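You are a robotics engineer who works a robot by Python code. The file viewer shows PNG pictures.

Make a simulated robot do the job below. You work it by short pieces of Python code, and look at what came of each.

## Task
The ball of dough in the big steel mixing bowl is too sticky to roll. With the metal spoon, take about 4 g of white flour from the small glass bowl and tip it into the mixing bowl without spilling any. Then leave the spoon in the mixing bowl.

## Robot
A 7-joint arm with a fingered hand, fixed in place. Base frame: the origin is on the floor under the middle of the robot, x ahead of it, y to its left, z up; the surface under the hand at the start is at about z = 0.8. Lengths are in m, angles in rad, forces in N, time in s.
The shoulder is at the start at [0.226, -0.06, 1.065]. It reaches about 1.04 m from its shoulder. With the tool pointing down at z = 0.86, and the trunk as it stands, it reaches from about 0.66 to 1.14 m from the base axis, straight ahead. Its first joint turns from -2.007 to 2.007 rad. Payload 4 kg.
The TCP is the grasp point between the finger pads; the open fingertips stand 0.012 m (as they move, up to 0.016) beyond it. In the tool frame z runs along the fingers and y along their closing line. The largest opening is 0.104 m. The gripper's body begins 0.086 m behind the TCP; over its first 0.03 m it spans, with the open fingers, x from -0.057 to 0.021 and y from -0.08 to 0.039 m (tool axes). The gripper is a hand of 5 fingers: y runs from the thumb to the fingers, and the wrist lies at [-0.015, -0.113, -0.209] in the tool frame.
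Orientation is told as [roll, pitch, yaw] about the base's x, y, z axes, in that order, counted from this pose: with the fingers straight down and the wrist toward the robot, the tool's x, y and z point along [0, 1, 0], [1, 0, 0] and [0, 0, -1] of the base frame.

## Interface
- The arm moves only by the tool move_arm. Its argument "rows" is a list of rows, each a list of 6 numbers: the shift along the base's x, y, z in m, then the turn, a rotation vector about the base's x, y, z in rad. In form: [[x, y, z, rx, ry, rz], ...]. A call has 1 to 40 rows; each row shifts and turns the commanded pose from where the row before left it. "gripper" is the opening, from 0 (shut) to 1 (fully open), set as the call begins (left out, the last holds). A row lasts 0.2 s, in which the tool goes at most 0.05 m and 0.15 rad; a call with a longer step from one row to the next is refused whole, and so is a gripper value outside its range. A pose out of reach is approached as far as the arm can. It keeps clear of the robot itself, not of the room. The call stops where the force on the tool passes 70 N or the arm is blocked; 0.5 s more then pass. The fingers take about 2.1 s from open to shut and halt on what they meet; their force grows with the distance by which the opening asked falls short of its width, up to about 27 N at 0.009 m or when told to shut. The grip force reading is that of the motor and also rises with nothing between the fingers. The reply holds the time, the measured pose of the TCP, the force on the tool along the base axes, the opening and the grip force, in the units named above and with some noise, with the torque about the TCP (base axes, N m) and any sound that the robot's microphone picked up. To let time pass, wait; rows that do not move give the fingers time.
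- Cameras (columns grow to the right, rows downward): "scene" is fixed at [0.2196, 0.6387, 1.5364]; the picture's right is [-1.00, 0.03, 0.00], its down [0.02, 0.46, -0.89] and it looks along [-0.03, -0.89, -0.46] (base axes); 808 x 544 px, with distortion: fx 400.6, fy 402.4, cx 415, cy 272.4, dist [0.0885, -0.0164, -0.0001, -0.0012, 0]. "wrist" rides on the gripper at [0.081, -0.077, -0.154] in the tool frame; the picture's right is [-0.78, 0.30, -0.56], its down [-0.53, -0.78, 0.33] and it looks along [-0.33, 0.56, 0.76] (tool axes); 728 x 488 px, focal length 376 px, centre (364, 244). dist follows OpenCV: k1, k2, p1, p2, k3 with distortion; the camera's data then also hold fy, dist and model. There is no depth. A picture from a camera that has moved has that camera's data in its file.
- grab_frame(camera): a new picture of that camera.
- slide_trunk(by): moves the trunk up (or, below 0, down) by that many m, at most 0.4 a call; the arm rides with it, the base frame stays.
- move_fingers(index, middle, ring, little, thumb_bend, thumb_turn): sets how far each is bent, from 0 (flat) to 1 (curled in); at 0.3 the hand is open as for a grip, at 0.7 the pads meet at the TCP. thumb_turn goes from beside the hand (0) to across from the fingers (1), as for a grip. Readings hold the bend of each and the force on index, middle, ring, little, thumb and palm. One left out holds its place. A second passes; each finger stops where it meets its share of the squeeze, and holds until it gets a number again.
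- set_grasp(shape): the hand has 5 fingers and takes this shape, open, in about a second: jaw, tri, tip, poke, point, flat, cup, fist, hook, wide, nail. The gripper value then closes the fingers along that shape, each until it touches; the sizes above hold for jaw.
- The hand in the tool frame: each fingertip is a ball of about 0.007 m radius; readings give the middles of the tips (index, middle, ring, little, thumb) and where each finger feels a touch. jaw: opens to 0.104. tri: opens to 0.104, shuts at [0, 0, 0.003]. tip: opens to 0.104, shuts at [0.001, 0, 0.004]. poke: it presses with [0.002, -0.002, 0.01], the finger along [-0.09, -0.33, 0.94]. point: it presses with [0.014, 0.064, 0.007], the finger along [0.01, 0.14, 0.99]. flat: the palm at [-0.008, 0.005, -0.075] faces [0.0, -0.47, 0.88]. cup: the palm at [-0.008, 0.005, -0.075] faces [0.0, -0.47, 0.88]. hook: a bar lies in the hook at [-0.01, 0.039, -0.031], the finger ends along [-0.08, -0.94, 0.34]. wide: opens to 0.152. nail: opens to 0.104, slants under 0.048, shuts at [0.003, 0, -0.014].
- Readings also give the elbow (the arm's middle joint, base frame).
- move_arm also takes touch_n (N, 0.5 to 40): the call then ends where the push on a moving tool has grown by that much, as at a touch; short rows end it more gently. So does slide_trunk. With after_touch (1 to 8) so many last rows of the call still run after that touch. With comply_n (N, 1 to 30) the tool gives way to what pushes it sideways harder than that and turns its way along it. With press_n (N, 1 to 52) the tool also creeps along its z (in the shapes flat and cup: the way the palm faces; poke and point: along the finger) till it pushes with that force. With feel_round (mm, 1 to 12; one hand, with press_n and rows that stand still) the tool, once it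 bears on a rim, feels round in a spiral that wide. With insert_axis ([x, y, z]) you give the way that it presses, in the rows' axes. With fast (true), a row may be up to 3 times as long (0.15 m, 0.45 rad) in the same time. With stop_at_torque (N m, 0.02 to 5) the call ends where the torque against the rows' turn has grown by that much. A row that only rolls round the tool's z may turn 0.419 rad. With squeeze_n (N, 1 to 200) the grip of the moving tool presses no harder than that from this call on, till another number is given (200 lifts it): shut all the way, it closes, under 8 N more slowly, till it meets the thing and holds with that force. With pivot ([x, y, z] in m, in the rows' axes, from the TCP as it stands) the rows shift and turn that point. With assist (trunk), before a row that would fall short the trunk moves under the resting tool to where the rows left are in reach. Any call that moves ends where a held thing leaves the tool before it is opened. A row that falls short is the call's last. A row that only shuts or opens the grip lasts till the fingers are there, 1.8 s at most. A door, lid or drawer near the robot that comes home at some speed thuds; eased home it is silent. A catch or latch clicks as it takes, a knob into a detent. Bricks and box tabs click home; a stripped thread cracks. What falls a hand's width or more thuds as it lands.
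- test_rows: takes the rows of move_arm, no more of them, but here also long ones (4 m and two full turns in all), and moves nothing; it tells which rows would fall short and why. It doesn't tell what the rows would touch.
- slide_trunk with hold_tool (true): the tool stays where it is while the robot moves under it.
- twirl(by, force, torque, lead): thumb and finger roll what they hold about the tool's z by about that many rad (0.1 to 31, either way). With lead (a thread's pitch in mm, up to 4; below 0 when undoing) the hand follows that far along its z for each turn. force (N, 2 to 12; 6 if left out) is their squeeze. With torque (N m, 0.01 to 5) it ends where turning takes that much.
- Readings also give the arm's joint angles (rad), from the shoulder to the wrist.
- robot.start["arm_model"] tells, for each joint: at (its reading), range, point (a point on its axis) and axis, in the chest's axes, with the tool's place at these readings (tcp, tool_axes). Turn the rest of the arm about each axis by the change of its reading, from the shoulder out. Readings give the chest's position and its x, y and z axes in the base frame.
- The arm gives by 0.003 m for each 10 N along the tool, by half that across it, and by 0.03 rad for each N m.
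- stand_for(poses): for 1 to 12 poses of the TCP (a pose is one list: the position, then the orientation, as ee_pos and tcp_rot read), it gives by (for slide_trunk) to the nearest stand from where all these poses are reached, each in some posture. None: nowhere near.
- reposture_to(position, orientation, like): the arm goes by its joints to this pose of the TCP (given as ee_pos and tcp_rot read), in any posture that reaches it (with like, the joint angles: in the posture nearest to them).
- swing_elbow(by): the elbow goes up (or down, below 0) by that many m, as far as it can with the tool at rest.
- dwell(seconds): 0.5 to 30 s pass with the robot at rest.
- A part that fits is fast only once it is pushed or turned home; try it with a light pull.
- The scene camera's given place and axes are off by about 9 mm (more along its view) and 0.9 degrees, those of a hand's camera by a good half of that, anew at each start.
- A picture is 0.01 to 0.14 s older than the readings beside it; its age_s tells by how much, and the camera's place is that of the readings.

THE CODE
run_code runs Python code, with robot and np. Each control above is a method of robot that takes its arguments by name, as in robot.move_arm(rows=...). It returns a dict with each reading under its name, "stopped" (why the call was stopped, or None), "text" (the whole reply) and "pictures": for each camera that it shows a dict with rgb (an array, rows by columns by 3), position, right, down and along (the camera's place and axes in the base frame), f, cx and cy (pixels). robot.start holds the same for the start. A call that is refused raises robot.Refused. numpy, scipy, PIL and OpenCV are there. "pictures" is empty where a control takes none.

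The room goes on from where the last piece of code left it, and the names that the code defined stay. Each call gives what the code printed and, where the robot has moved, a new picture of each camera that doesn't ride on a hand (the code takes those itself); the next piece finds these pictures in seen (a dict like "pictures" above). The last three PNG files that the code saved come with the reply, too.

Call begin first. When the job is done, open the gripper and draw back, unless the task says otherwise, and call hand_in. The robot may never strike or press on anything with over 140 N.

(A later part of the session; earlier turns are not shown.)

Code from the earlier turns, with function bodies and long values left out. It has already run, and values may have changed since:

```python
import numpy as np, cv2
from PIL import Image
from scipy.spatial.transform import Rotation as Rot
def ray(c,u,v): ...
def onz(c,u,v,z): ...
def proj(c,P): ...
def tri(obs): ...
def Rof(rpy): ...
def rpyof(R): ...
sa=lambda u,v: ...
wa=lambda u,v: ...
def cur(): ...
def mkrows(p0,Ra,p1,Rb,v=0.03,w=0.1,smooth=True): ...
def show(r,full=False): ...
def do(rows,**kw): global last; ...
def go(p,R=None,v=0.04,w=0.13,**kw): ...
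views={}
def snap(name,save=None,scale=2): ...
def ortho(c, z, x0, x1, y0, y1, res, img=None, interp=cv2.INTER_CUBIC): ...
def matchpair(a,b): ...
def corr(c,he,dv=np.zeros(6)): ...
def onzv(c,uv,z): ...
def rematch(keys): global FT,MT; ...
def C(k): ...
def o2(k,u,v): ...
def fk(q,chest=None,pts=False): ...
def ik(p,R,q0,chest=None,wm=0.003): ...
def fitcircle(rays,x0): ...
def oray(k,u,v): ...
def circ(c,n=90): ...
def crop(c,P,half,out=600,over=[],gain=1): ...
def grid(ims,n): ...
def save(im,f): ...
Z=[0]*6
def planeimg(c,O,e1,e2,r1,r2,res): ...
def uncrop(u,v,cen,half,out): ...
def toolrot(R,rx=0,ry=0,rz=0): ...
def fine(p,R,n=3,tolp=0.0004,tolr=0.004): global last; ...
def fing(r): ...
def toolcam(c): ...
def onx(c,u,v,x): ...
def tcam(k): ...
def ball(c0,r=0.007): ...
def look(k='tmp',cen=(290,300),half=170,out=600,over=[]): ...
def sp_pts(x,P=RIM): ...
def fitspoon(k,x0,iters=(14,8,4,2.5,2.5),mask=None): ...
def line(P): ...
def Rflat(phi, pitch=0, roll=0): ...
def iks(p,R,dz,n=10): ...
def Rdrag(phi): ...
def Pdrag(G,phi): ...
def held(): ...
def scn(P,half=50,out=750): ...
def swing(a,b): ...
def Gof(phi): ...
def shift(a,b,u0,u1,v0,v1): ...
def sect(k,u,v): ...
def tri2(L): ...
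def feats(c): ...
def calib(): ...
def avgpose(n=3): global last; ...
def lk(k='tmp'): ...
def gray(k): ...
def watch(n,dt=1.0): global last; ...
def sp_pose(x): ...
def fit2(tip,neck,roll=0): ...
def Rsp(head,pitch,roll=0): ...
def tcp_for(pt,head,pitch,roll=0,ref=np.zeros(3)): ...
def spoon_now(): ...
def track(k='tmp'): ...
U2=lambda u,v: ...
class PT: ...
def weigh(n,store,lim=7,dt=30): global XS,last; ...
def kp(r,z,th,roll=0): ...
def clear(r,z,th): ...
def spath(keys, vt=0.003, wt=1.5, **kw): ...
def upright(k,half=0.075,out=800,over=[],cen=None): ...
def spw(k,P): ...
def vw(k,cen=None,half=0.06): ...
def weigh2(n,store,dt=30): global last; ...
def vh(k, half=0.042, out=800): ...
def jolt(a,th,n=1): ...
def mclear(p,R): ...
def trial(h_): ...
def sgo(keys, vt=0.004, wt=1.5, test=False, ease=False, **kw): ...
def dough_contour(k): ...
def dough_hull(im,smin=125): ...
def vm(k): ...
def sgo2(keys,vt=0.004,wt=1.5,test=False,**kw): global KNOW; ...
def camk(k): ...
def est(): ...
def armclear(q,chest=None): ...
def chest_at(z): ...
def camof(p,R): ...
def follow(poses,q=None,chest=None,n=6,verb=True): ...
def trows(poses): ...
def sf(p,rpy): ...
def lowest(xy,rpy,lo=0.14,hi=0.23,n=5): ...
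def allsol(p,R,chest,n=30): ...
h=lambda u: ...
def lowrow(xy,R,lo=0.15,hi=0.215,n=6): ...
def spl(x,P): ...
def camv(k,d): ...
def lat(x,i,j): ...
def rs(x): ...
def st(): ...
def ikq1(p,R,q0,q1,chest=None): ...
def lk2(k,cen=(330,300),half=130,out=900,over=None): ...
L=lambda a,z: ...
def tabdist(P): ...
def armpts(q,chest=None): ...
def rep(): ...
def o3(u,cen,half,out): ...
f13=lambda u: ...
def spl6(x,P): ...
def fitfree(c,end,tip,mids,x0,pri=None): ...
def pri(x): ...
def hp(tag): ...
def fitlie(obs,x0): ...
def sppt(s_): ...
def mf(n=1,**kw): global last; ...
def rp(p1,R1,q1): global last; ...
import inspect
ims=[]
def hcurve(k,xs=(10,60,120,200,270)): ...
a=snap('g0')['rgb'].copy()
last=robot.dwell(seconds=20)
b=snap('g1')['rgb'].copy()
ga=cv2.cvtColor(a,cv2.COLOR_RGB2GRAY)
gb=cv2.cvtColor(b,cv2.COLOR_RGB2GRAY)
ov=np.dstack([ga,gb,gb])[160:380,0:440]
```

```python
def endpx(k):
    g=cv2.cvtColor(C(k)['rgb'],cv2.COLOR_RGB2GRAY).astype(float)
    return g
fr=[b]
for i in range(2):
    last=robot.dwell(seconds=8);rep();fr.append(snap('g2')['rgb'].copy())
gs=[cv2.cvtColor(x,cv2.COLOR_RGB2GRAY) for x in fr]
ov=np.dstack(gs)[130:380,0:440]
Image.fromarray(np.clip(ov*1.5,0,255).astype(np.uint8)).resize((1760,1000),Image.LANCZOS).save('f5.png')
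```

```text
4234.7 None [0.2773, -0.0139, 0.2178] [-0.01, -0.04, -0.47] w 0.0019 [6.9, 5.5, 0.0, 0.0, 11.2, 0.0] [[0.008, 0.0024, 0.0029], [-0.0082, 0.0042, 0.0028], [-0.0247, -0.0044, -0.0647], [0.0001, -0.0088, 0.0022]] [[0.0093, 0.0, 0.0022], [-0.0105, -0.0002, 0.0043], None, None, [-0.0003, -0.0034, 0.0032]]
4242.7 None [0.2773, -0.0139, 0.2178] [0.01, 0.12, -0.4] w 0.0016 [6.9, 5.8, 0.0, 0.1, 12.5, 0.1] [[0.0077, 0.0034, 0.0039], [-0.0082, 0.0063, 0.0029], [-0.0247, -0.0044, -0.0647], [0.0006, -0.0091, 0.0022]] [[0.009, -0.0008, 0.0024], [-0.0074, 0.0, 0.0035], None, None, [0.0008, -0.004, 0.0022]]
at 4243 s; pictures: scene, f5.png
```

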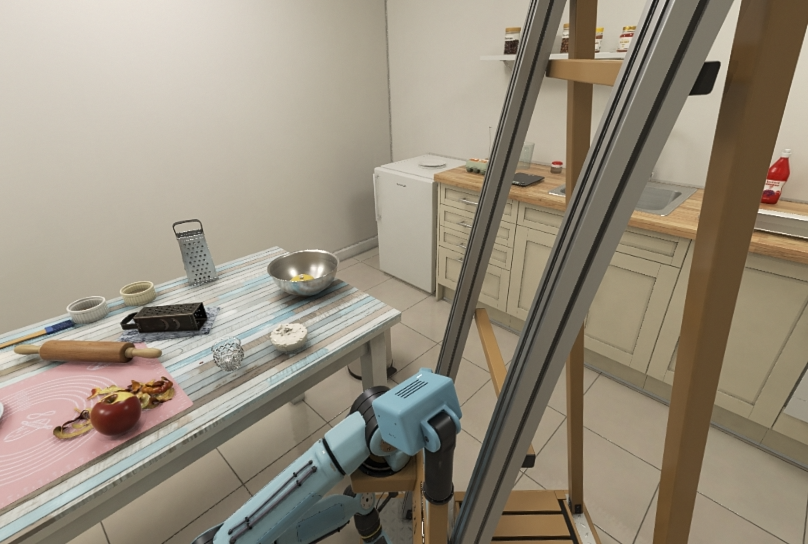

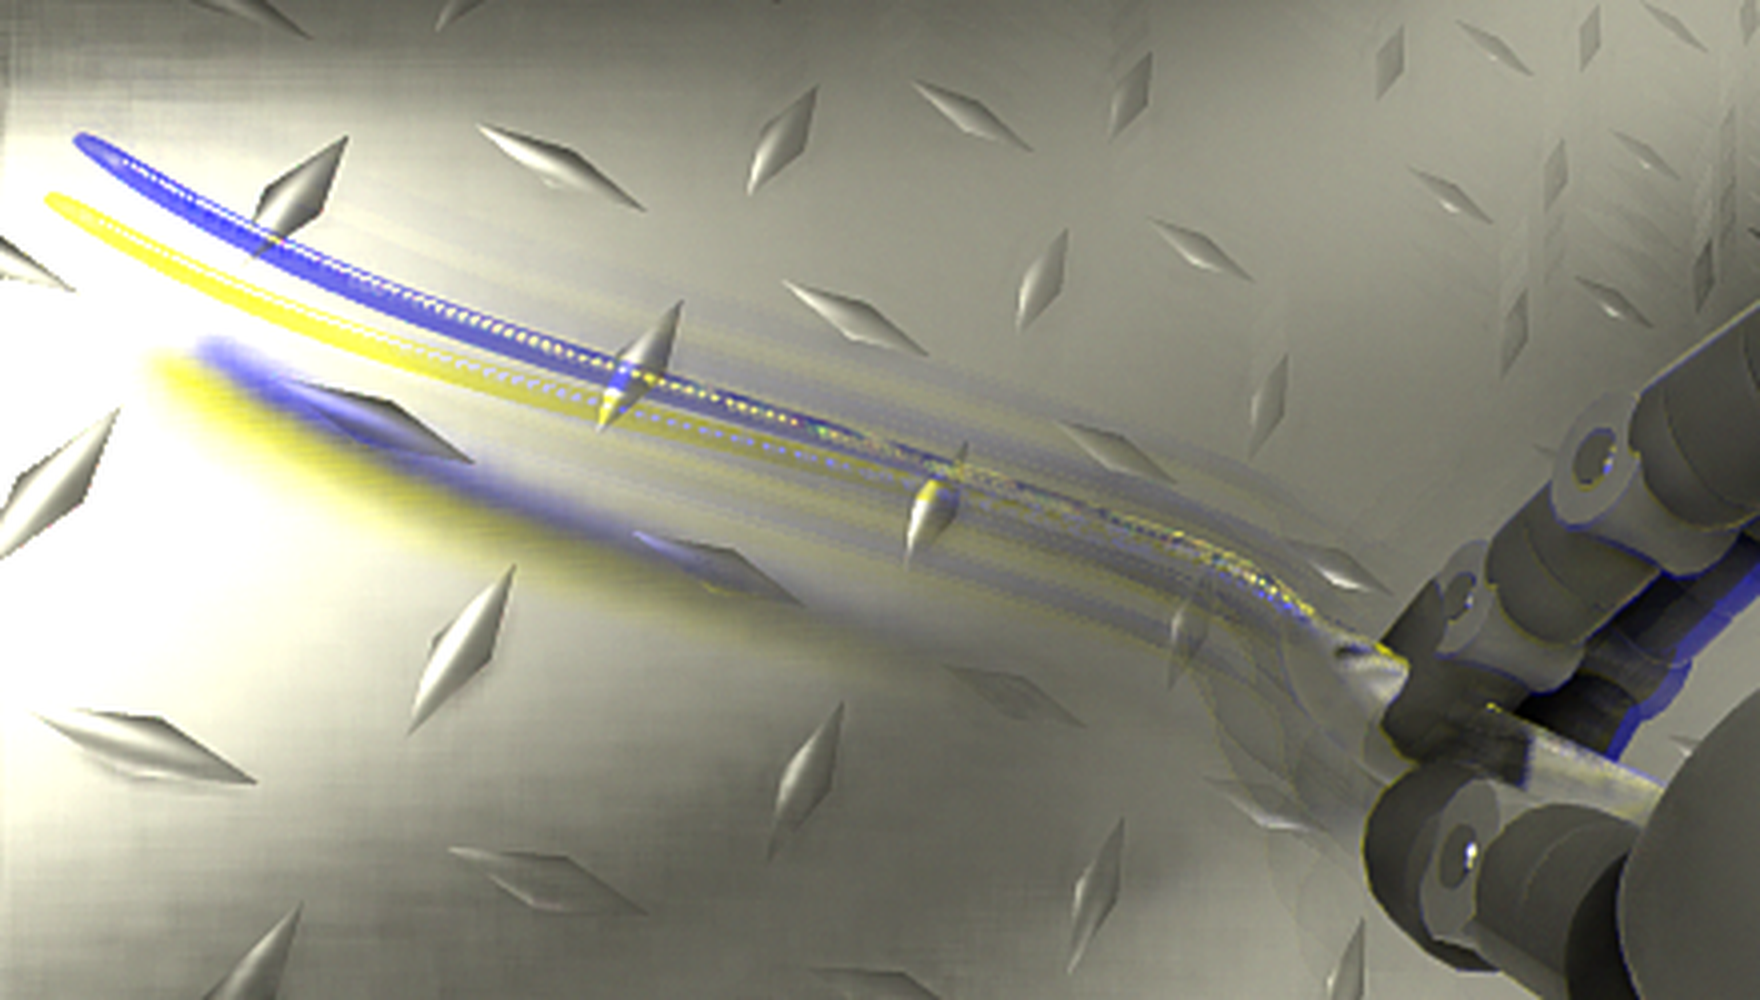

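```python
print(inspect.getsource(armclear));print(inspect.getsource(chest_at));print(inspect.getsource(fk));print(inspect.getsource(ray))
def endtool(k,u,L=0.153):
    c=C(k);o,d=c['position'],ray(c,u);d=np.ravel(d[-1]) if isinstance(d,tuple) else np.ravel(d)
    v=views[k];P=v['tcp']+v['R']@np.array([0,0,0.003]);d=d/np.linalg.norm(d)
    b_=d@(o-P);c_=(o-P)@(o-P)-L*L;disc=b_*b_-c_
    return [((o+t*d-v['tcp'])@v['R']).round(4) for t in (-b_+np.sqrt(max(disc,0)),-b_-np.sqrt(max(disc,0)))]
print(endtool('g2',np.array([12,179.5])))
R0=cur()[1]
for tgt,yw in [((0.37,0.10,0.25),2.255),((0.36,0.15,0.27),2.255),((0.40,0.15,0.25),1.9),((0.42,0.18,0.25),1.6)]:
    q=follow([(np.array(tgt),Rof([0,0,yw]))])
    for dz in (0.15,0.3,0.45):
        ch=chest_at(0.7635+dz);q,e,m=ik(np.array(tgt)+[0,0,dz],Rof([0,0,yw]),q,ch);print('    ',dz,q.round(2),round(e,3),round(armclear(q,ch),3),fk(q,ch,True)[2][3].round(2))
```

```text
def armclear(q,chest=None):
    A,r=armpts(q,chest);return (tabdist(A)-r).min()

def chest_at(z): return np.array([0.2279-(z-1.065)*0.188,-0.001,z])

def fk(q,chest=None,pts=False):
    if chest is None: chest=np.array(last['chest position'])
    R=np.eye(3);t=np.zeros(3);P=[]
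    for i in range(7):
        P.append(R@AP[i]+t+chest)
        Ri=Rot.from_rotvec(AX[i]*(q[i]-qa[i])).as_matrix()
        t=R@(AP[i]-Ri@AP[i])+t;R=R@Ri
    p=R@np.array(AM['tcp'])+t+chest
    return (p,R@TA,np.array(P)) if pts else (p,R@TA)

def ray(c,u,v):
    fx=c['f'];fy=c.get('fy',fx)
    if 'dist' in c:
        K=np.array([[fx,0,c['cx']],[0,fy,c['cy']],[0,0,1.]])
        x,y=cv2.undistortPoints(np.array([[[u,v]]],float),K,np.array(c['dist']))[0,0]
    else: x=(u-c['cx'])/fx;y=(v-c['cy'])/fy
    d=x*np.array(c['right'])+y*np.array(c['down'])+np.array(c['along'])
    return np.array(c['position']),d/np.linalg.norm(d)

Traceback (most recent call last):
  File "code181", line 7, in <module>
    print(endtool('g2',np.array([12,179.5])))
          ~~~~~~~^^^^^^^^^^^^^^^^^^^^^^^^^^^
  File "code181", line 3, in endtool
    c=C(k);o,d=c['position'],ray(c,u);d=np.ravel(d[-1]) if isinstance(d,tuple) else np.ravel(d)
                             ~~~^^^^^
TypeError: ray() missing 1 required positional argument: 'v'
at 4243 s; pictures: none, as the robot has not moved
```

```python
def endtool(k,u,L=0.153):
    c=C(k);o,d=ray(c,*u)
    v=views[k];P=v['tcp']+v['R']@np.array([0,0,0.003])
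    b_=d@(o-P);c_=(o-P)@(o-P)-L*L;disc=b_*b_-c_
    return [((o+t*d-v['tcp'])@v['R']).round(4) for t in (-b_+np.sqrt(max(disc,0)),-b_-np.sqrt(max(disc,0)))]
print(endtool('g2',np.array([12,179.5])))
for tgt,yw in [((0.37,0.10,0.25),2.255),((0.36,0.15,0.27),2.255),((0.40,0.15,0.25),1.9),((0.42,0.18,0.25),1.6)]:
    q=follow([(np.array(tgt),Rof([0,0,yw]))])
    for dz in (0.15,0.3,0.45):
        ch=chest_at(0.7635+dz);q,e,m=ik(np.array(tgt)+[0,0,dz],Rof([0,0,yw]),q,ch);print('    ',dz,q.round(2),round(e,3),round(armclear(q,ch),3),fk(q,ch,True)[2][3].round(2))
```

```text
[array([ 0.1508, -0.0167,  0.023 ]), array([ 0.1041, -0.0557, -0.0943])]
[0.37 0.1  0.25] q [-0.57  1.5  -0.07  2.42 -0.94 -0.95 -1.06] err 0.0 margin 0.1 table 0.08 elbow [0.64 0.17 0.75]
     0.15 [-0.53  1.46 -0.09  2.38 -1.02 -0.89 -0.99] 0.0 0.109 [0.62 0.15 0.92]
     0.3 [-0.5   1.43 -0.11  2.34 -1.11 -0.85 -0.91] 0.0 0.122 [0.6  0.14 1.09]
     0.45 [-0.47  1.39 -0.12  2.29 -1.21 -0.81 -0.81] 0.0 0.155 [0.58 0.13 1.25]
[0.36 0.15 0.27] q [-0.61  1.42  0.05  2.44 -0.83 -0.87 -1.03] err 0.0 margin 0.08 table 0.092 elbow [0.63 0.19 0.79]
     0.15 [-0.57  1.38  0.03  2.4  -0.92 -0.8  -0.97] 0.0 0.139 [0.61 0.17 0.95]
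     0.3 [-0.51  1.35  0.03  2.36 -1.01 -0.74 -0.9 ] 0.0 0.162 [0.59 0.15 1.12]
     0.45 [-0.47  1.32  0.02  2.31 -1.12 -0.69 -0.81] 0.0 0.202 [0.57 0.13 1.28]
[0.4  0.15 0.25] q [-0.47  1.48  0.06  2.41 -0.72 -0.99 -0.95] err 0.0 margin 0.1 table 0.051 elbow [0.66 0.14 0.76]
     0.15 [-0.44  1.44  0.05  2.37 -0.78 -0.92 -0.9 ] 0.0 0.092 [0.64 0.12 0.93]
     0.3 [-0.4   1.41  0.04  2.33 -0.85 -0.85 -0.84] 0.0 0.131 [0.62 0.1  1.09]
     0.45 [-0.36  1.38  0.04  2.28 -0.94 -0.79 -0.77] 0.0 0.173 [0.6  0.09 1.26]
[0.42 0.18 0.25] q [-0.41  1.5   0.17  2.41 -0.49 -1.07 -0.9 ] err 0.0 margin 0.09 table 0.027 elbow [0.67 0.11 0.75]
     0.15 [-0.37  1.46  0.16  2.37 -0.54 -1.   -0.86] 0.0 0.073 [0.65 0.1  0.92]
     0.3 [-0.33  1.43  0.15  2.33 -0.59 -0.92 -0.82] 0.0 0.14 [0.63 0.08 1.09]
     0.45 [-0.3   1.4   0.15  2.28 -0.65 -0.84 -0.78] 0.0 0.193 [0.6  0.07 1.25]
at 4243 s; pictures: none, as the robot has not moved
```

```python
def grip(): print('   grip',last['finger forces'],last['grip_width'],last.get('sound'),last['stopped'])
R1=Rof([0,0,2.255])
for tgt in [(0.30,0.04,0.235),(0.33,0.10,0.25),(0.355,0.15,0.27)]:
    go(np.array(tgt),R1,v=0.015);st();grip()
    if last['stopped'] or armclear(np.array(last['joint angles']))<0.05: break
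snap('g3',save='f5b.png');
```

```text
t 4244.6 pos [0.3002, 0.04, 0.2338] rot [-0.001, 0.003, 2.255] F [0.4, -0.3, -0.3] T [0.02, 0.01, 0.03] w 0.0016 g 14.3 stop None
   q [-0.581  1.74  -0.124  2.494 -0.841 -1.189 -1.29 ] elbow [0.6272, 0.1604, 0.6505] table 0.101
   grip [7.1, 5.2, 0.0, 0.0, 11.7, 0.0] 0.0016 None None
t 4246.4 pos [0.3282, 0.1014, 0.2519] rot [-0.001, 0.001, 2.255] F [0.6, 0.3, -0.9] T [0.01, 0.02, -0.02] w 0.0017 g 14.3 stop None
   q [-0.637  1.567 -0.038  2.477 -0.817 -1.045 -1.141] elbow [0.621, 0.192, 0.7286] table 0.116
   grip [7.9, 5.7, 0.1, 0.0, 11.7, 0.0] 0.0017 None None
t 4248.0 pos [0.3556, 0.15, 0.2697] rot [0.008, -0.005, 2.254] F [0.5, 0.5, -0.9] T [-0.02, -0.04, 0.01] w 0.0017 g 13.9 stop None
   q [-0.658  1.41   0.019  2.456 -0.848 -0.906 -0.991] elbow [0.6176, 0.2005, 0.7851] table 0.128
   grip [7.5, 5.5, 0.0, 0.0, 12.2, 0.0] 0.0017 None None
at 4248 s; pictures: scene, f5b.png
```

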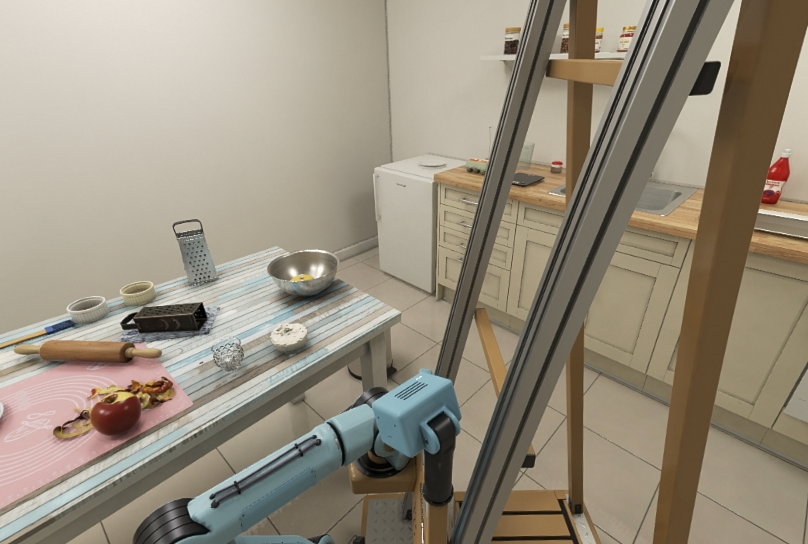

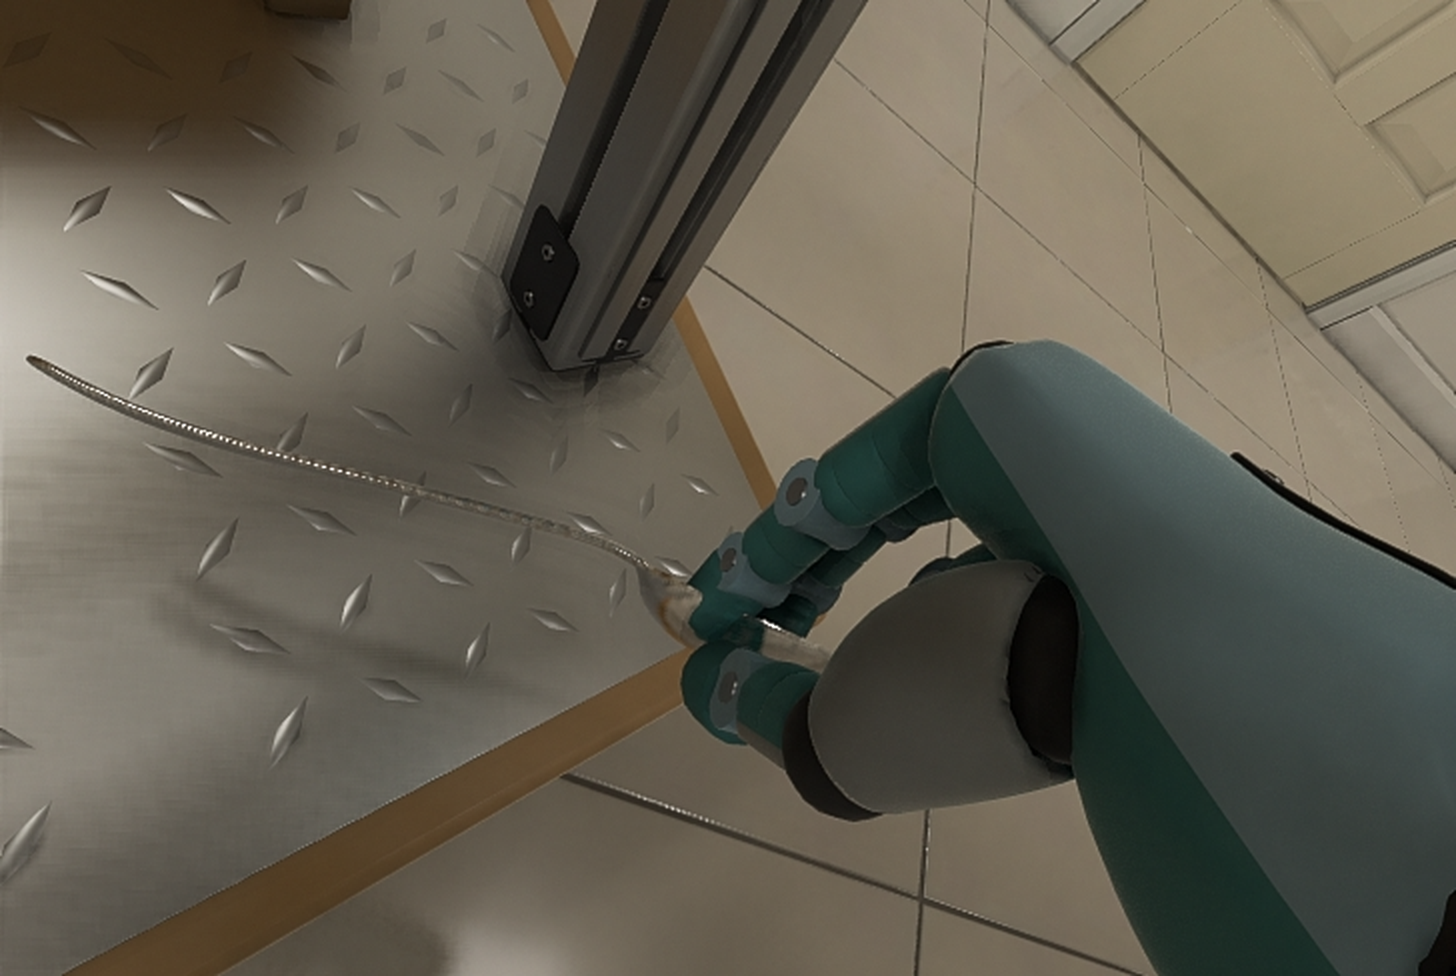

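```python
MB=np.array([0.567,-0.621])
L=[]
for k in views:
    try:
        c=C(k);u=proj(c,np.array([[*MB,0.85]]))[0];d=np.array([*MB,0.85])-c['position']
        if d@c['along']>0 and 60<u[0]<660 and 40<u[1]<450 and np.linalg.norm(d)<0.75: L.append((k,np.round(c['position'],2).tolist(),u.round().tolist(),round(np.degrees(np.arcsin(-d[2]/np.linalg.norm(d))))))
    except Exception as e: pass
for l in L: print(l)
```

```text
('v2', [0.62, -0.36, 1.17], [405.0, 368.0], 50)
('v5', [0.51, -0.2, 1.14], [486.0, 262.0], 35)
('v6', [0.55, -0.51, 1.23], [219.0, 327.0], 74)
('s2', [0.64, -0.33, 1.07], [471.0, 246.0], 36)
('u2', [0.64, -0.34, 1.08], [494.0, 410.0], 38)
('w1', [0.32, -0.27, 0.95], [598.0, 240.0], 13)
('w2', [0.22, -0.35, 0.95], [646.0, 420.0], 12)
('w3', [0.22, -0.34, 0.95], [646.0, 422.0], 12)
('w4', [0.22, -0.34, 0.95], [646.0, 422.0], 12)
('x1', [0.24, -0.38, 1.05], [570.0, 292.0], 26)
('b1', [0.52, -0.68, 1.13], [372.0, 180.0], 75)
('b3', [0.66, -0.64, 1.18], [318.0, 179.0], 74)
('b4', [0.59, -0.71, 1.33], [354.0, 229.0], 79)
at 4248 s; pictures: none, as the robot has not moved
```

```python
def rprof(z,r0=0.05,zb=0.8025): 
    t=np.clip((0.902-z)/(0.902-zb),0,1);return r0+(0.119-r0)*np.sqrt(1-t*t)
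th=np.linspace(0,2*np.pi,90)
rings=[np.c_[MB[0]+rprof(z)*np.cos(th),MB[1]+rprof(z)*np.sin(th),np.full(90,z)] for z in (0.902,0.87,0.84,0.82,0.8025)]
out=[]
for k in ['w1','x1','v5','b4']:
    c=C(k);D=np.linalg.norm(np.array([*MB,0.85])-c['position'])
    out.append(upright(k,half=0.15,out=800,over=rings,cen=[*MB,0.85])[:598,:798])
Image.fromarray(np.vstack([np.hstack(out[:2]),np.hstack(out[2:])])).save('f5.png')
```

```text
at 4248 s; pictures: f5.png
```

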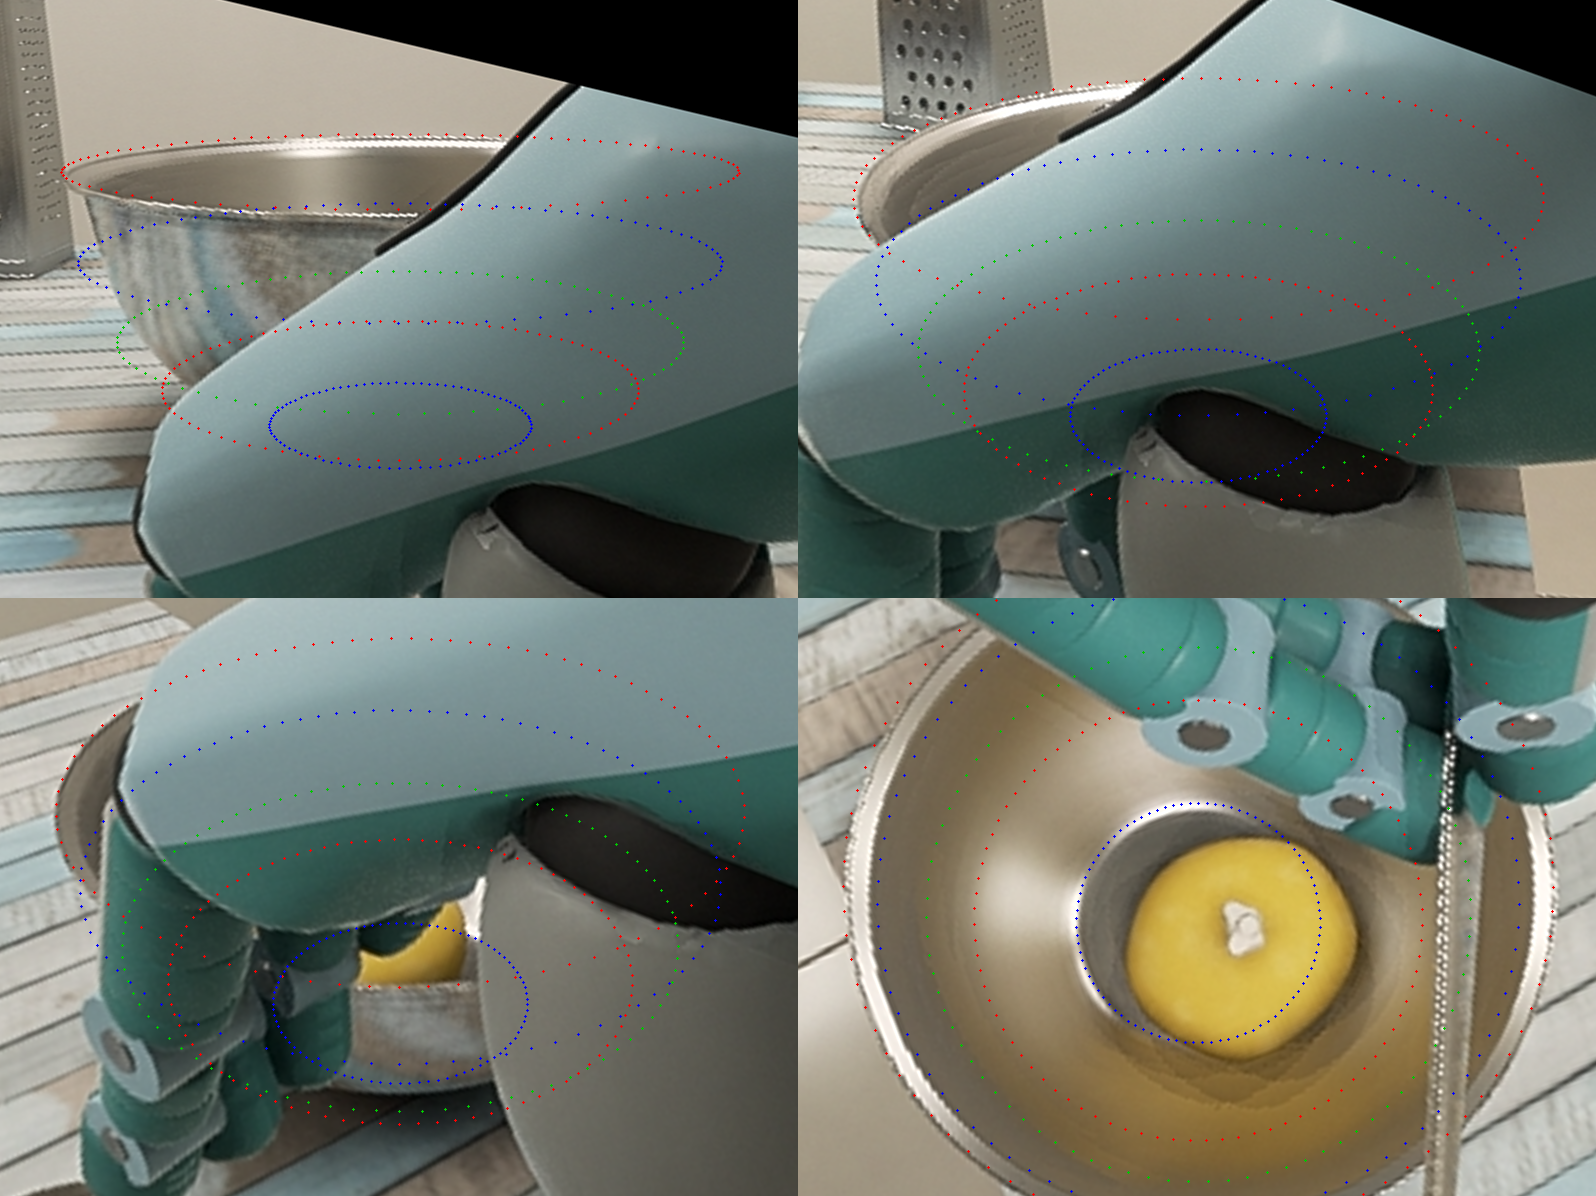

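```python
from scipy.optimize import differential_evolution
def rin(z): t=np.clip((0.902-z)/(0.902-0.804),0,1);return 0.05+0.058*np.sqrt(1-t*t)
tt=np.linspace(0,np.pi/2,30)
PROF=np.vstack([np.c_[np.linspace(0,0.05,10),np.full(10,0.804)],np.c_[0.05+0.058*np.sin(tt),0.902-0.098*np.cos(tt)],np.c_[np.linspace(0.108,0.120,5),np.full(5,0.903)]])
def dbowl(P):
    P=np.atleast_2d(P);r=np.linalg.norm(P[:,:2]-MB,axis=1);z=P[:,2]
    d=np.min(np.hypot(r[:,None]-PROF[None,:,0],z[:,None]-PROF[None,:,1]),axis=1)
    out=(z<0.902)&((r>rin(z))|(z<0.804));return np.where(out,-d,d)
def ddough(P):
    P=np.atleast_2d(P);v=(P-[0.5865,-0.6273,0.822])/[0.044,0.044,0.027];n=np.linalg.norm(v,axis=1);return (n-1)*np.linalg.norm(P-[0.5865,-0.6273,0.822],axis=1)/n
def boxpts(a,b,n=5):
    g=np.stack(np.meshgrid(*[np.linspace(a[i],b[i],n) for i in range(3)]),-1).reshape(-1,3)
    return g[(np.isclose(g,a)|np.isclose(g,b)).any(1)]
HP=np.vstack([boxpts([-0.058,-0.08,-0.15],[0.024,0.045,-0.086]),boxpts([-0.058,-0.02,-0.086],[0.024,0.055,-0.03]),boxpts([-0.015,-0.06,-0.086],[0.02,0,-0.03],4),boxpts([-0.017,-0.028,-0.03],[0.017,0.028,0.011],3),boxpts([0.05,-0.105,-0.18],[0.11,-0.05,-0.13],3)])
ph=np.linspace(0,2*np.pi,13)[:-1]
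SB=np.vstack([np.c_[-0.004+0.031*np.cos(ph),0.010+0.007*np.sin(ph),0.009+0.018*np.sin(ph)],[[0,-0.003,0.008],[0,0.002,0.02]]])
SH=np.array([[0.034,0.008,0.011],[0.06,0.002,0.014],[0.09,-0.006,0.017],[0.12,-0.014,0.021],[0.151,-0.017,0.023],[0.145,-0.015,0.03]])
def Rpl(yw,up,lean): return Rof([0,0,yw])@Rot.from_rotvec([0,np.radians(up),0]).as_matrix()@Rot.from_rotvec([np.radians(lean),0,0]).as_matrix()
print(Rpl(0,20,0)[:,0],Rpl(0,0,20)[:,2])
def evalp(x):
    p=x[:3];R=Rpl(*x[3:]);H=HP@R.T+p;B=SB@R.T+p;S=SH@R.T+p
    return dbowl(H).min(),ddough(H).min(),dbowl(B).min(),dbowl(S).min(),min(ddough(B).min(),ddough(S).min()),B[:,2].mean()
def cost(x):
    hb,hd,sb,sh,sd,zb=evalp(x)
    return zb+2*abs(sb-0.001)+1*abs(sh-0.002)+10*max(0,-sh)+10*max(0,0.010-hb)+10*max(0,0.008-hd)+10*max(0,0.004-sd)+1e-5*(abs(x[4])+abs(x[5]))
for yr in [(-0.6,-0.2),(-0.2,0.3),(0.3,0.9),(0.9,1.6)]:
    r=differential_evolution(cost,[(0.49,0.65),(-0.71,-0.55),(0.82,0.89),yr,(0,35),(-30,30)],seed=1,maxiter=60,popsize=12,tol=1e-4,polish=False)
    print(r.x.round(3),np.round(evalp(r.x),4), (SH[4]@Rpl(*r.x[3:]).T+r.x[:3]).round(3))
```

```text
[0.     0.9397 0.342 ] [-0.342   0.     -0.9397]
[ 0.587 -0.552  0.879 -0.293 34.802  2.836] [0.01   0.0216 0.0044 0.0025 0.0213 0.8691] [ 0.609 -0.416  0.947]
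[ 0.542 -0.553  0.879  0.077 34.715 20.464] [0.0101 0.0133 0.0046 0.002  0.0304 0.8673] [ 0.508 -0.422  0.952]
[ 0.519 -0.568  0.879  0.422 34.935 27.06 ] [0.0101 0.0115 0.0049 0.0021 0.0335 0.8665] [ 0.442 -0.459  0.955]
[ 0.497 -0.602  0.879  0.951 34.368 27.695] [0.01   0.0157 0.0046 0.0016 0.0358 0.8669] [ 0.375 -0.546  0.954]
at 4248 s; pictures: none, as the robot has not moved
```

```python
def spts(x):
    p=x[:3];R=Rpl(*x[3:6]);Q=Rot.from_rotvec([0,np.radians(x[6]),0]).as_matrix();c0=np.array([0,0,0.003])
    f=lambda P:((P-c0)@Q.T+c0)@R.T+p
    SHd=np.vstack([np.linspace(SH[i],SH[i+1],6) for i in range(4)])+[0,0,0.005]
    return HP@R.T+p,f(SB),f(SHd)
def evalp(x):
    H,B,S=spts(x)
    return dbowl(H).min(),ddough(H).min(),dbowl(B).min(),dbowl(S).min(),min(ddough(B).min(),ddough(S).min()),B[:,2].mean(),np.linalg.norm(S[-1,:2]-MB)
def cost(x):
    hb,hd,sb,sh,sd,zb,re=evalp(x)
    return zb+2*abs(sb-0.001)+1*abs(sh-0.001)+10*max(0,-sh)+10*max(0,0.010-hb)+10*max(0,0.008-hd)+10*max(0,0.003-sd)+5*max(0,re-0.135)+1e-5*(abs(x[4])+abs(x[5]))+0.0004*x[6]
sols=[]
for yr in [(-0.6,-0.2),(-0.2,0.3),(0.3,0.9),(0.9,1.6)]:
    r=differential_evolution(cost,[(0.49,0.65),(-0.71,-0.55),(0.82,0.89),yr,(-10,35),(-30,30),(0,45)],seed=1,maxiter=80,popsize=12,tol=1e-5,polish=False)
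    print(r.x.round(3),np.round(evalp(r.x),4), spts(r.x)[2][-1].round(3));sols.append(r.x)
```

```text
[ 0.514 -0.626  0.852 -0.265  3.288 25.902 30.602] [0.01   0.0079 0.0094 0.001  0.0207 0.8388 0.1279] [ 0.558 -0.493  0.915]
[ 0.605 -0.673  0.878  0.175 -7.203 -4.873  0.12 ] [0.01   0.0234 0.0034 0.001  0.0041 0.8696 0.089 ] [ 0.565 -0.532  0.83 ]
[ 0.628 -0.644  0.877  0.845 -9.319 -6.559  0.446] [0.01   0.0176 0.002  0.0011 0.0039 0.8687 0.084 ] [ 0.511 -0.558  0.824]
[ 0.523 -0.608  0.844  1.575 18.583 10.767 44.879] [0.0102 0.008  0.0011 0.009  0.0086 0.8336 0.1349] [ 0.433 -0.61   0.966]
at 4248 s; pictures: none, as the robot has not moved
```

```python
def cost(x):
    hb,hd,sb,sh,sd,zb,re=evalp(x)
    return zb+1*abs(sb-0.001)+1*abs(sh-0.001)+10*max(0,-sh)+10*max(0,-sb)+10*max(0,0.010-hb)+10*max(0,0.008-hd)+10*max(0,0.006-sd)+5*max(0,re-0.135)+5*max(0,0.124-re)+1e-4*(abs(x[5]))+0.0003*x[6]
sols=[]
for yr in [(-0.5,-0.2),(-0.2,0.2),(0.2,0.6),(0.6,1.0)]:
    r=differential_evolution(cost,[(0.49,0.58),(-0.70,-0.58),(0.82,0.87),yr,(0,25),(-10,30),(15,45)],seed=2,maxiter=120,popsize=12,tol=1e-6,polish=False)
    print(r.x.round(3),np.round(evalp(r.x),4), spts(r.x)[2][-1].round(3));sols.append(r.x)
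ch=chest_at(1.2135);q=np.array(last['joint angles'])
for dz in (0.15,0.3,0.45): q,e,m=ik(np.array([0.355,0.15,0.27+dz]),R1,q,chest_at(0.7635+dz))
x=sols[1];RP=Rpl(*x[3:6])
path=[((0.50,0.22,0.78),Rof([0,0,1.9])),((0.60,0.25,0.90),Rof([0,0,1.4])),((0.68,0.2,1.03),Rof([0,0,1.0])),((0.66,-0.05,1.05),Rof([0,0,0.6])),((0.56,-0.40,1.05),Rof([0,0,0.2])),((x[0],x[1],1.0),RP),(x[:3],RP)]
follow(path,q,ch);
```

```text
[ 0.516 -0.612  0.851 -0.362  6.702 24.148 29.729] [0.01   0.008  0.0097 0.0009 0.022  0.8378 0.1349] [ 0.569 -0.486  0.92 ]
[ 0.514 -0.625  0.851 -0.196  1.903 24.491 32.836] [0.01   0.008  0.0096 0.001  0.021  0.8383 0.1308] [ 0.55  -0.491  0.916]
[ 0.521 -0.652  0.854  0.219  0.924 26.542 32.665] [0.0101 0.008  0.0096 0.0009 0.021  0.8409 0.1259] [ 0.501 -0.514  0.915]
[ 0.528 -0.664  0.855  0.641  1.402 27.661 33.85 ] [0.0101 0.008  0.0101 0.001  0.0236 0.8419 0.134 ] [ 0.456 -0.546  0.92 ]
[0.5  0.22 0.78] q [-0.4   1.11  0.07  2.15 -1.29 -0.6  -0.22] err 0.0 margin 0.27 table 0.178 elbow [0.56 0.1  1.37]
[0.6  0.25 0.9 ] q [-0.34  0.83  0.15  2.15 -1.13 -0.47  0.18] err 0.0 margin 0.4 table 0.181 elbow [0.52 0.06 1.47]
[0.68 0.2  1.03] q [-0.14  0.56  0.26  2.13 -1.38 -0.26  0.76] err 0.0 margin 0.41 table 0.186 elbow [ 0.45 -0.02  1.55]
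[ 0.66 -0.05  1.05] q [ 0.16  0.39 -0.01  2.35 -1.36 -0.45  0.68] err 0.0 margin 0.21 table 0.103 elbow [ 0.4  -0.09  1.59]
[ 0.56 -0.4   1.05] q [ 0.65  0.53 -0.4   2.14 -1.76 -0.8   0.8 ] err 0.0 margin 0.19 table 0.1 elbow [ 0.38 -0.22  1.56]
[ 0.514 -0.625  1.   ] q [ 0.69  0.99 -0.71  1.44 -2.16 -0.98  1.62] err 0.0 margin 0.52 table 0.05 elbow [ 0.47 -0.32  1.42]
[ 0.514 -0.625  0.851] q [ 0.76  1.21 -0.58  1.39 -2.03 -0.81  1.5 ] err 0.0 margin 0.72 table -0.057 elbow [ 0.48 -0.36  1.33]
at 4248 s; pictures: none, as the robot has not moved
```

```python
for by in (0.15,0.30):
    last=robot.slide_trunk(by=by);show(last);st();grip()
    if last['stopped']: break
print(last['chest position'])
snap('g4',save='f5b.png');
```

```text
t 4250.4 pos [0.356, 0.1496, 0.4185] rot [0.008, -0.005, 2.254] F [0.2, 0.4, -0.2] T [0.02, 0.04, 0.01] w 0.0017 g 14.4 stop None
   q [-0.489  1.388  0.087  2.412 -0.888 -0.742 -1.045] elbow [0.6279, 0.1432, 0.9503] table 0.121
   grip [7.2, 4.4, 0.1, 0.1, 11.0, 0.1] 0.0017 None None
t 4254.6 pos [0.3575, 0.1496, 0.7191] rot [0.006, -0.004, 2.255] F [0.0, -0.5, -0.2] T [0.0, 0.03, -0.02] w 0.0016 g 14.3 stop None
   q [-0.305  1.335  0.152  2.323 -1.066 -0.534 -0.951] elbow [0.5981, 0.073, 1.2714] table 0.202
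   grip [6.6, 4.9, 0.0, 0.0, 11.4, 0.0] 0.0016 None None
[0.2, -0.0003, 1.2115]
at 4255 s; pictures: scene, f5b.png
```

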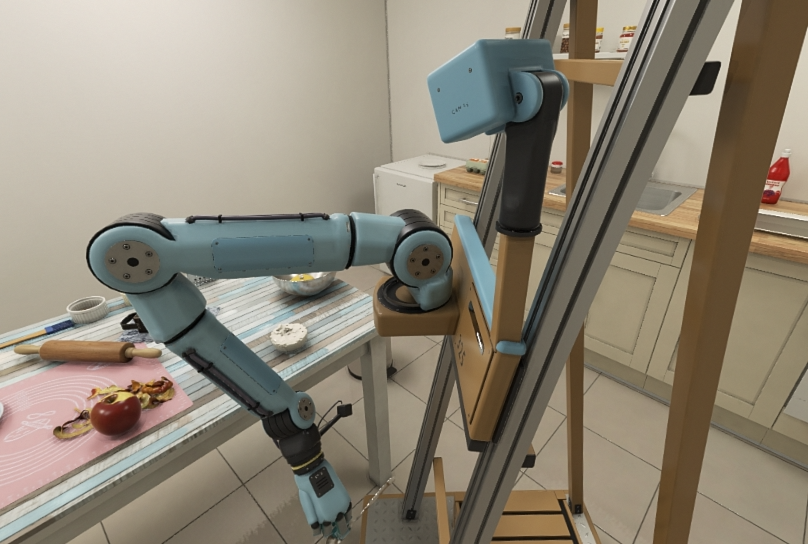

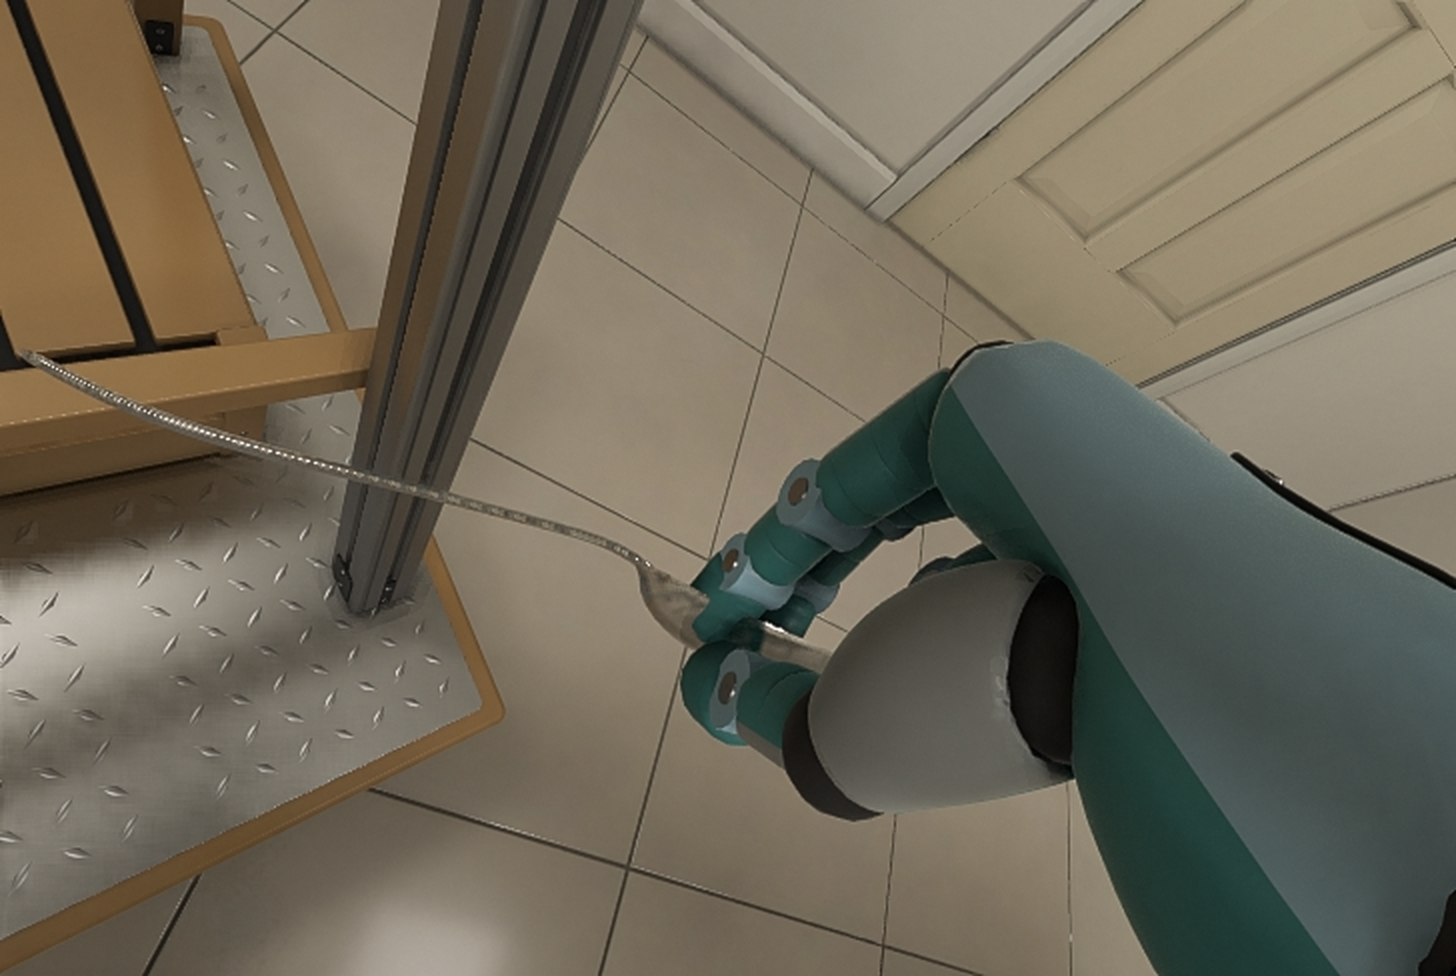

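```python
xf=np.array([0.515,-0.622,0.851,-0.2,4,24,31]);RP=Rpl(*xf[3:6]);print(np.round(evalp(xf),4),rpyof(RP))
for path in [
 [((0.50,0.15,0.80),Rof([0,0,2.0])),((0.60,0.12,0.92),Rof([0,0,1.7])),((0.64,0.02,1.0),Rof([0,0,1.3])),((0.66,-0.2,1.02),Rof([0,0,0.7])),((0.60,-0.45,1.02),Rpl(0.2,2,10)),((xf[0],xf[1],0.99),RP),(xf[:3],RP)],
 [((0.50,0.15,0.80),Rof([0,0,2.0])),((0.58,0.12,0.92),Rof([0,0,1.8])),((0.62,0.02,0.99),Rof([0,0,1.5])),((0.60,-0.2,1.0),Rof([0,0,1.0])),((0.56,-0.45,1.0),Rpl(0.4,2,10)),((xf[0],xf[1],0.99),RP),(xf[:3],RP)]]:
    follow(path);t=trows(path)
```

```text
[ 0.01    0.0079  0.0099 -0.0027  0.0217  0.838   0.1344] [ 0.0764  0.4178 -0.169 ]
[0.5  0.15 0.8 ] q [-0.08  1.08  0.24  2.22 -1.6  -0.42 -0.22] err 0.0 margin 0.25 table 0.138 elbow [ 0.59 -0.02  1.38]
[0.6  0.12 0.92] q [-0.09  0.77  0.09  2.18 -1.84 -0.61  0.35] err 0.0 margin 0.34 table 0.124 elbow [ 0.52 -0.03  1.49]
[0.64 0.02 1.  ] q [ 0.02  0.57 -0.07  2.23 -1.82 -0.69  0.56] err 0.0 margin 0.34 table 0.089 elbow [ 0.46 -0.07  1.55]
[ 0.66 -0.2   1.02] q [ 0.28  0.56 -0.3   2.17 -1.73 -0.77  0.68] err 0.0 margin 0.32 table 0.06 elbow [ 0.44 -0.14  1.55]
[ 0.6  -0.45  1.02] q [ 0.49  0.73 -0.56  1.87 -1.93 -0.87  1.11] err 0.0 margin 0.42 table 0.07 elbow [ 0.46 -0.22  1.51]
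[ 0.515 -0.622  0.99 ] q [ 0.68  1.03 -0.75  1.43 -2.1  -1.04  1.59] err 0.0 margin 0.76 table 0.04 elbow [ 0.48 -0.32  1.41]
[ 0.515 -0.622  0.851] q [ 0.74  1.23 -0.64  1.38 -1.97 -0.89  1.49] err 0.0 margin 0.79 table -0.057 elbow [ 0.49 -0.35  1.32]
every row is in reach
[0.5  0.15 0.8 ] q [-0.08  1.08  0.24  2.22 -1.6  -0.42 -0.22] err 0.0 margin 0.25 table 0.138 elbow [ 0.59 -0.02  1.38]
[0.58 0.12 0.92] q [-0.11  0.76  0.07  2.2  -1.89 -0.63  0.31] err 0.0 margin 0.34 table 0.137 elbow [ 0.52 -0.02  1.49]
[0.62 0.02 0.99] q [-0.    0.59 -0.1   2.22 -1.94 -0.77  0.49] err 0.0 margin 0.34 table 0.093 elbow [ 0.47 -0.06  1.54]
[ 0.6 -0.2  1. ] q [ 0.32  0.6  -0.35  2.22 -1.9  -0.9   0.45] err 0.0 margin 0.3 table 0.048 elbow [ 0.45 -0.16  1.54]
[ 0.56 -0.45  1.  ] q [ 0.53  0.76 -0.59  1.89 -1.96 -0.96  0.86] err 0.0 margin 0.38 table 0.05 elbow [ 0.46 -0.24  1.5 ]
[ 0.515 -0.622  0.99 ] q [ 0.65  1.05 -0.8   1.43 -2.06 -1.07  1.57] err 0.0 margin 0.73 table 0.04 elbow [ 0.48 -0.31  1.4 ]
[ 0.515 -0.622  0.851] q [ 0.72  1.25 -0.69  1.38 -1.92 -0.92  1.48] err 0.0 margin 0.83 table -0.057 elbow [ 0.49 -0.35  1.32]
every row is in reach
at 4255 s; pictures: scene
```

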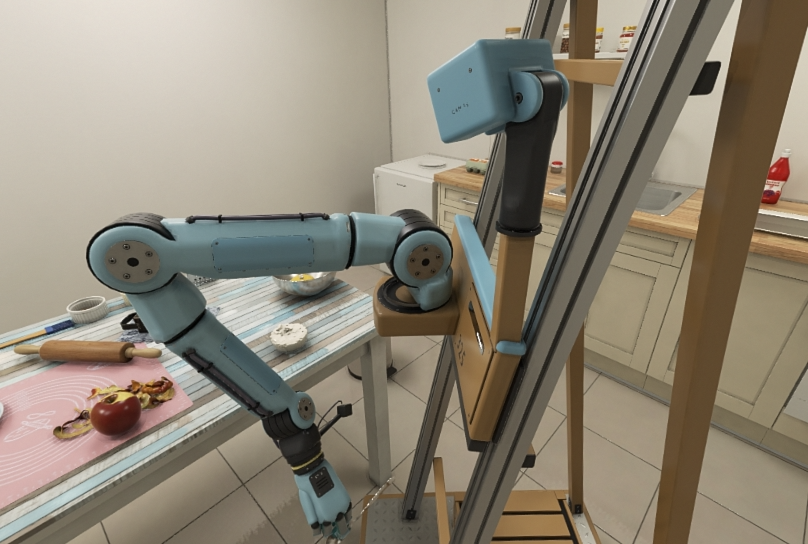

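```python
path=[((0.50,0.15,0.80),Rof([0,0,2.0])),((0.60,0.12,0.92),Rof([0,0,1.7])),((0.64,0.02,1.0),Rof([0,0,1.3])),((0.66,-0.2,1.02),Rof([0,0,0.7])),((0.60,-0.45,1.02),Rpl(0.2,2,10)),((xf[0]+0.01,xf[1],0.99),RP)]
for p_,R_ in path:
    go(np.array(p_),R_,v=0.022,w=0.08);st();grip()
    f=last['finger forces']
    if last['stopped'] or f[4]<7 or min(f[:2])<2 or np.linalg.norm(np.array(last['ee_pos'])-p_)>0.01: break
snap('g5',save='f5b.png');print(last['chest position'])
```

```text
t 4257.7 pos [0.5, 0.1483, 0.8008] rot [0.002, -0.001, 1.998] F [0.0, -0.5, -0.7] T [-0.02, 0.03, -0.01] w 0.0026 g 14.0 stop None
   q [-0.003  1.086  0.312  2.229 -1.635 -0.347 -0.215] elbow [0.5891, -0.0466, 1.3758] table 0.14
   grip [7.8, 5.6, 0.1, 0.0, 11.5, 0.0] 0.0026 None None
t 4261.5 pos [0.5979, 0.1212, 0.9216] rot [-0.003, -0.002, 1.705] F [-0.2, 0.6, 0.0] T [-0.04, -0.01, 0.01] w 0.0024 g 13.6 stop None
   q [-0.005  0.773  0.185  2.185 -1.883 -0.548  0.367] elbow [0.5222, -0.051, 1.4878] table 0.129
   grip [6.2, 5.1, 0.1, 0.0, 11.0, 0.0] 0.0024 None None
t 4264.0 pos [0.642, 0.0192, 1.0003] rot [0.0, -0.001, 1.3] F [0.0, 0.5, -0.5] T [0.02, -0.02, 0.02] w 0.001 g 13.7 stop None
   q [ 0.127  0.567  0.058  2.229 -1.861 -0.632  0.583] elbow [0.4598, -0.09, 1.5494] table 0.09
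   grip [6.4, 5.1, 0.0, 0.1, 10.6, 0.0] 0.001 None None
t 4267.7 pos [0.6592, -0.2003, 1.0181] rot [0.001, 0.003, 0.702] F [0.2, -0.2, 0.0] T [0.01, 0.01, -0.02] w 0.0014 g 14.3 stop None
   q [ 0.414  0.541 -0.136  2.18  -1.778 -0.686  0.702] elbow [0.4278, -0.1694, 1.5547] table 0.072
   grip [6.7, 5.6, 0.0, 0.0, 10.9, 0.1] 0.0014 None None
t 4272.1 pos [0.5996, -0.4484, 1.0202] rot [0.034, 0.171, 0.205] F [-0.6, -0.6, 0.3] T [-0.02, 0.02, -0.03] w 0.0011 g 14.3 stop None
   q [ 0.59   0.682 -0.426  1.878 -2.009 -0.787  1.143] elbow [0.4373, -0.24, 1.5152] table 0.073
   grip [6.9, 4.9, 0.1, 0.0, 10.5, 0.1] 0.0011 None None
t 4275.4 pos [0.5267, -0.6221, 0.9892] rot [0.073, 0.423, -0.175] F [-0.7, 0.2, -1.1] T [0.0, 0.01, -0.02] w 0.0015 g 14.1 stop None
   q [ 0.712  0.995 -0.656  1.414 -2.19  -0.99   1.658] elbow [0.4661, -0.3224, 1.4147] table 0.042
   grip [7.4, 5.0, 0.0, 0.0, 10.6, 0.1] 0.0015 None None
[0.1993, -0.0012, 1.2115]
at 4275 s; pictures: scene, f5b.png
```

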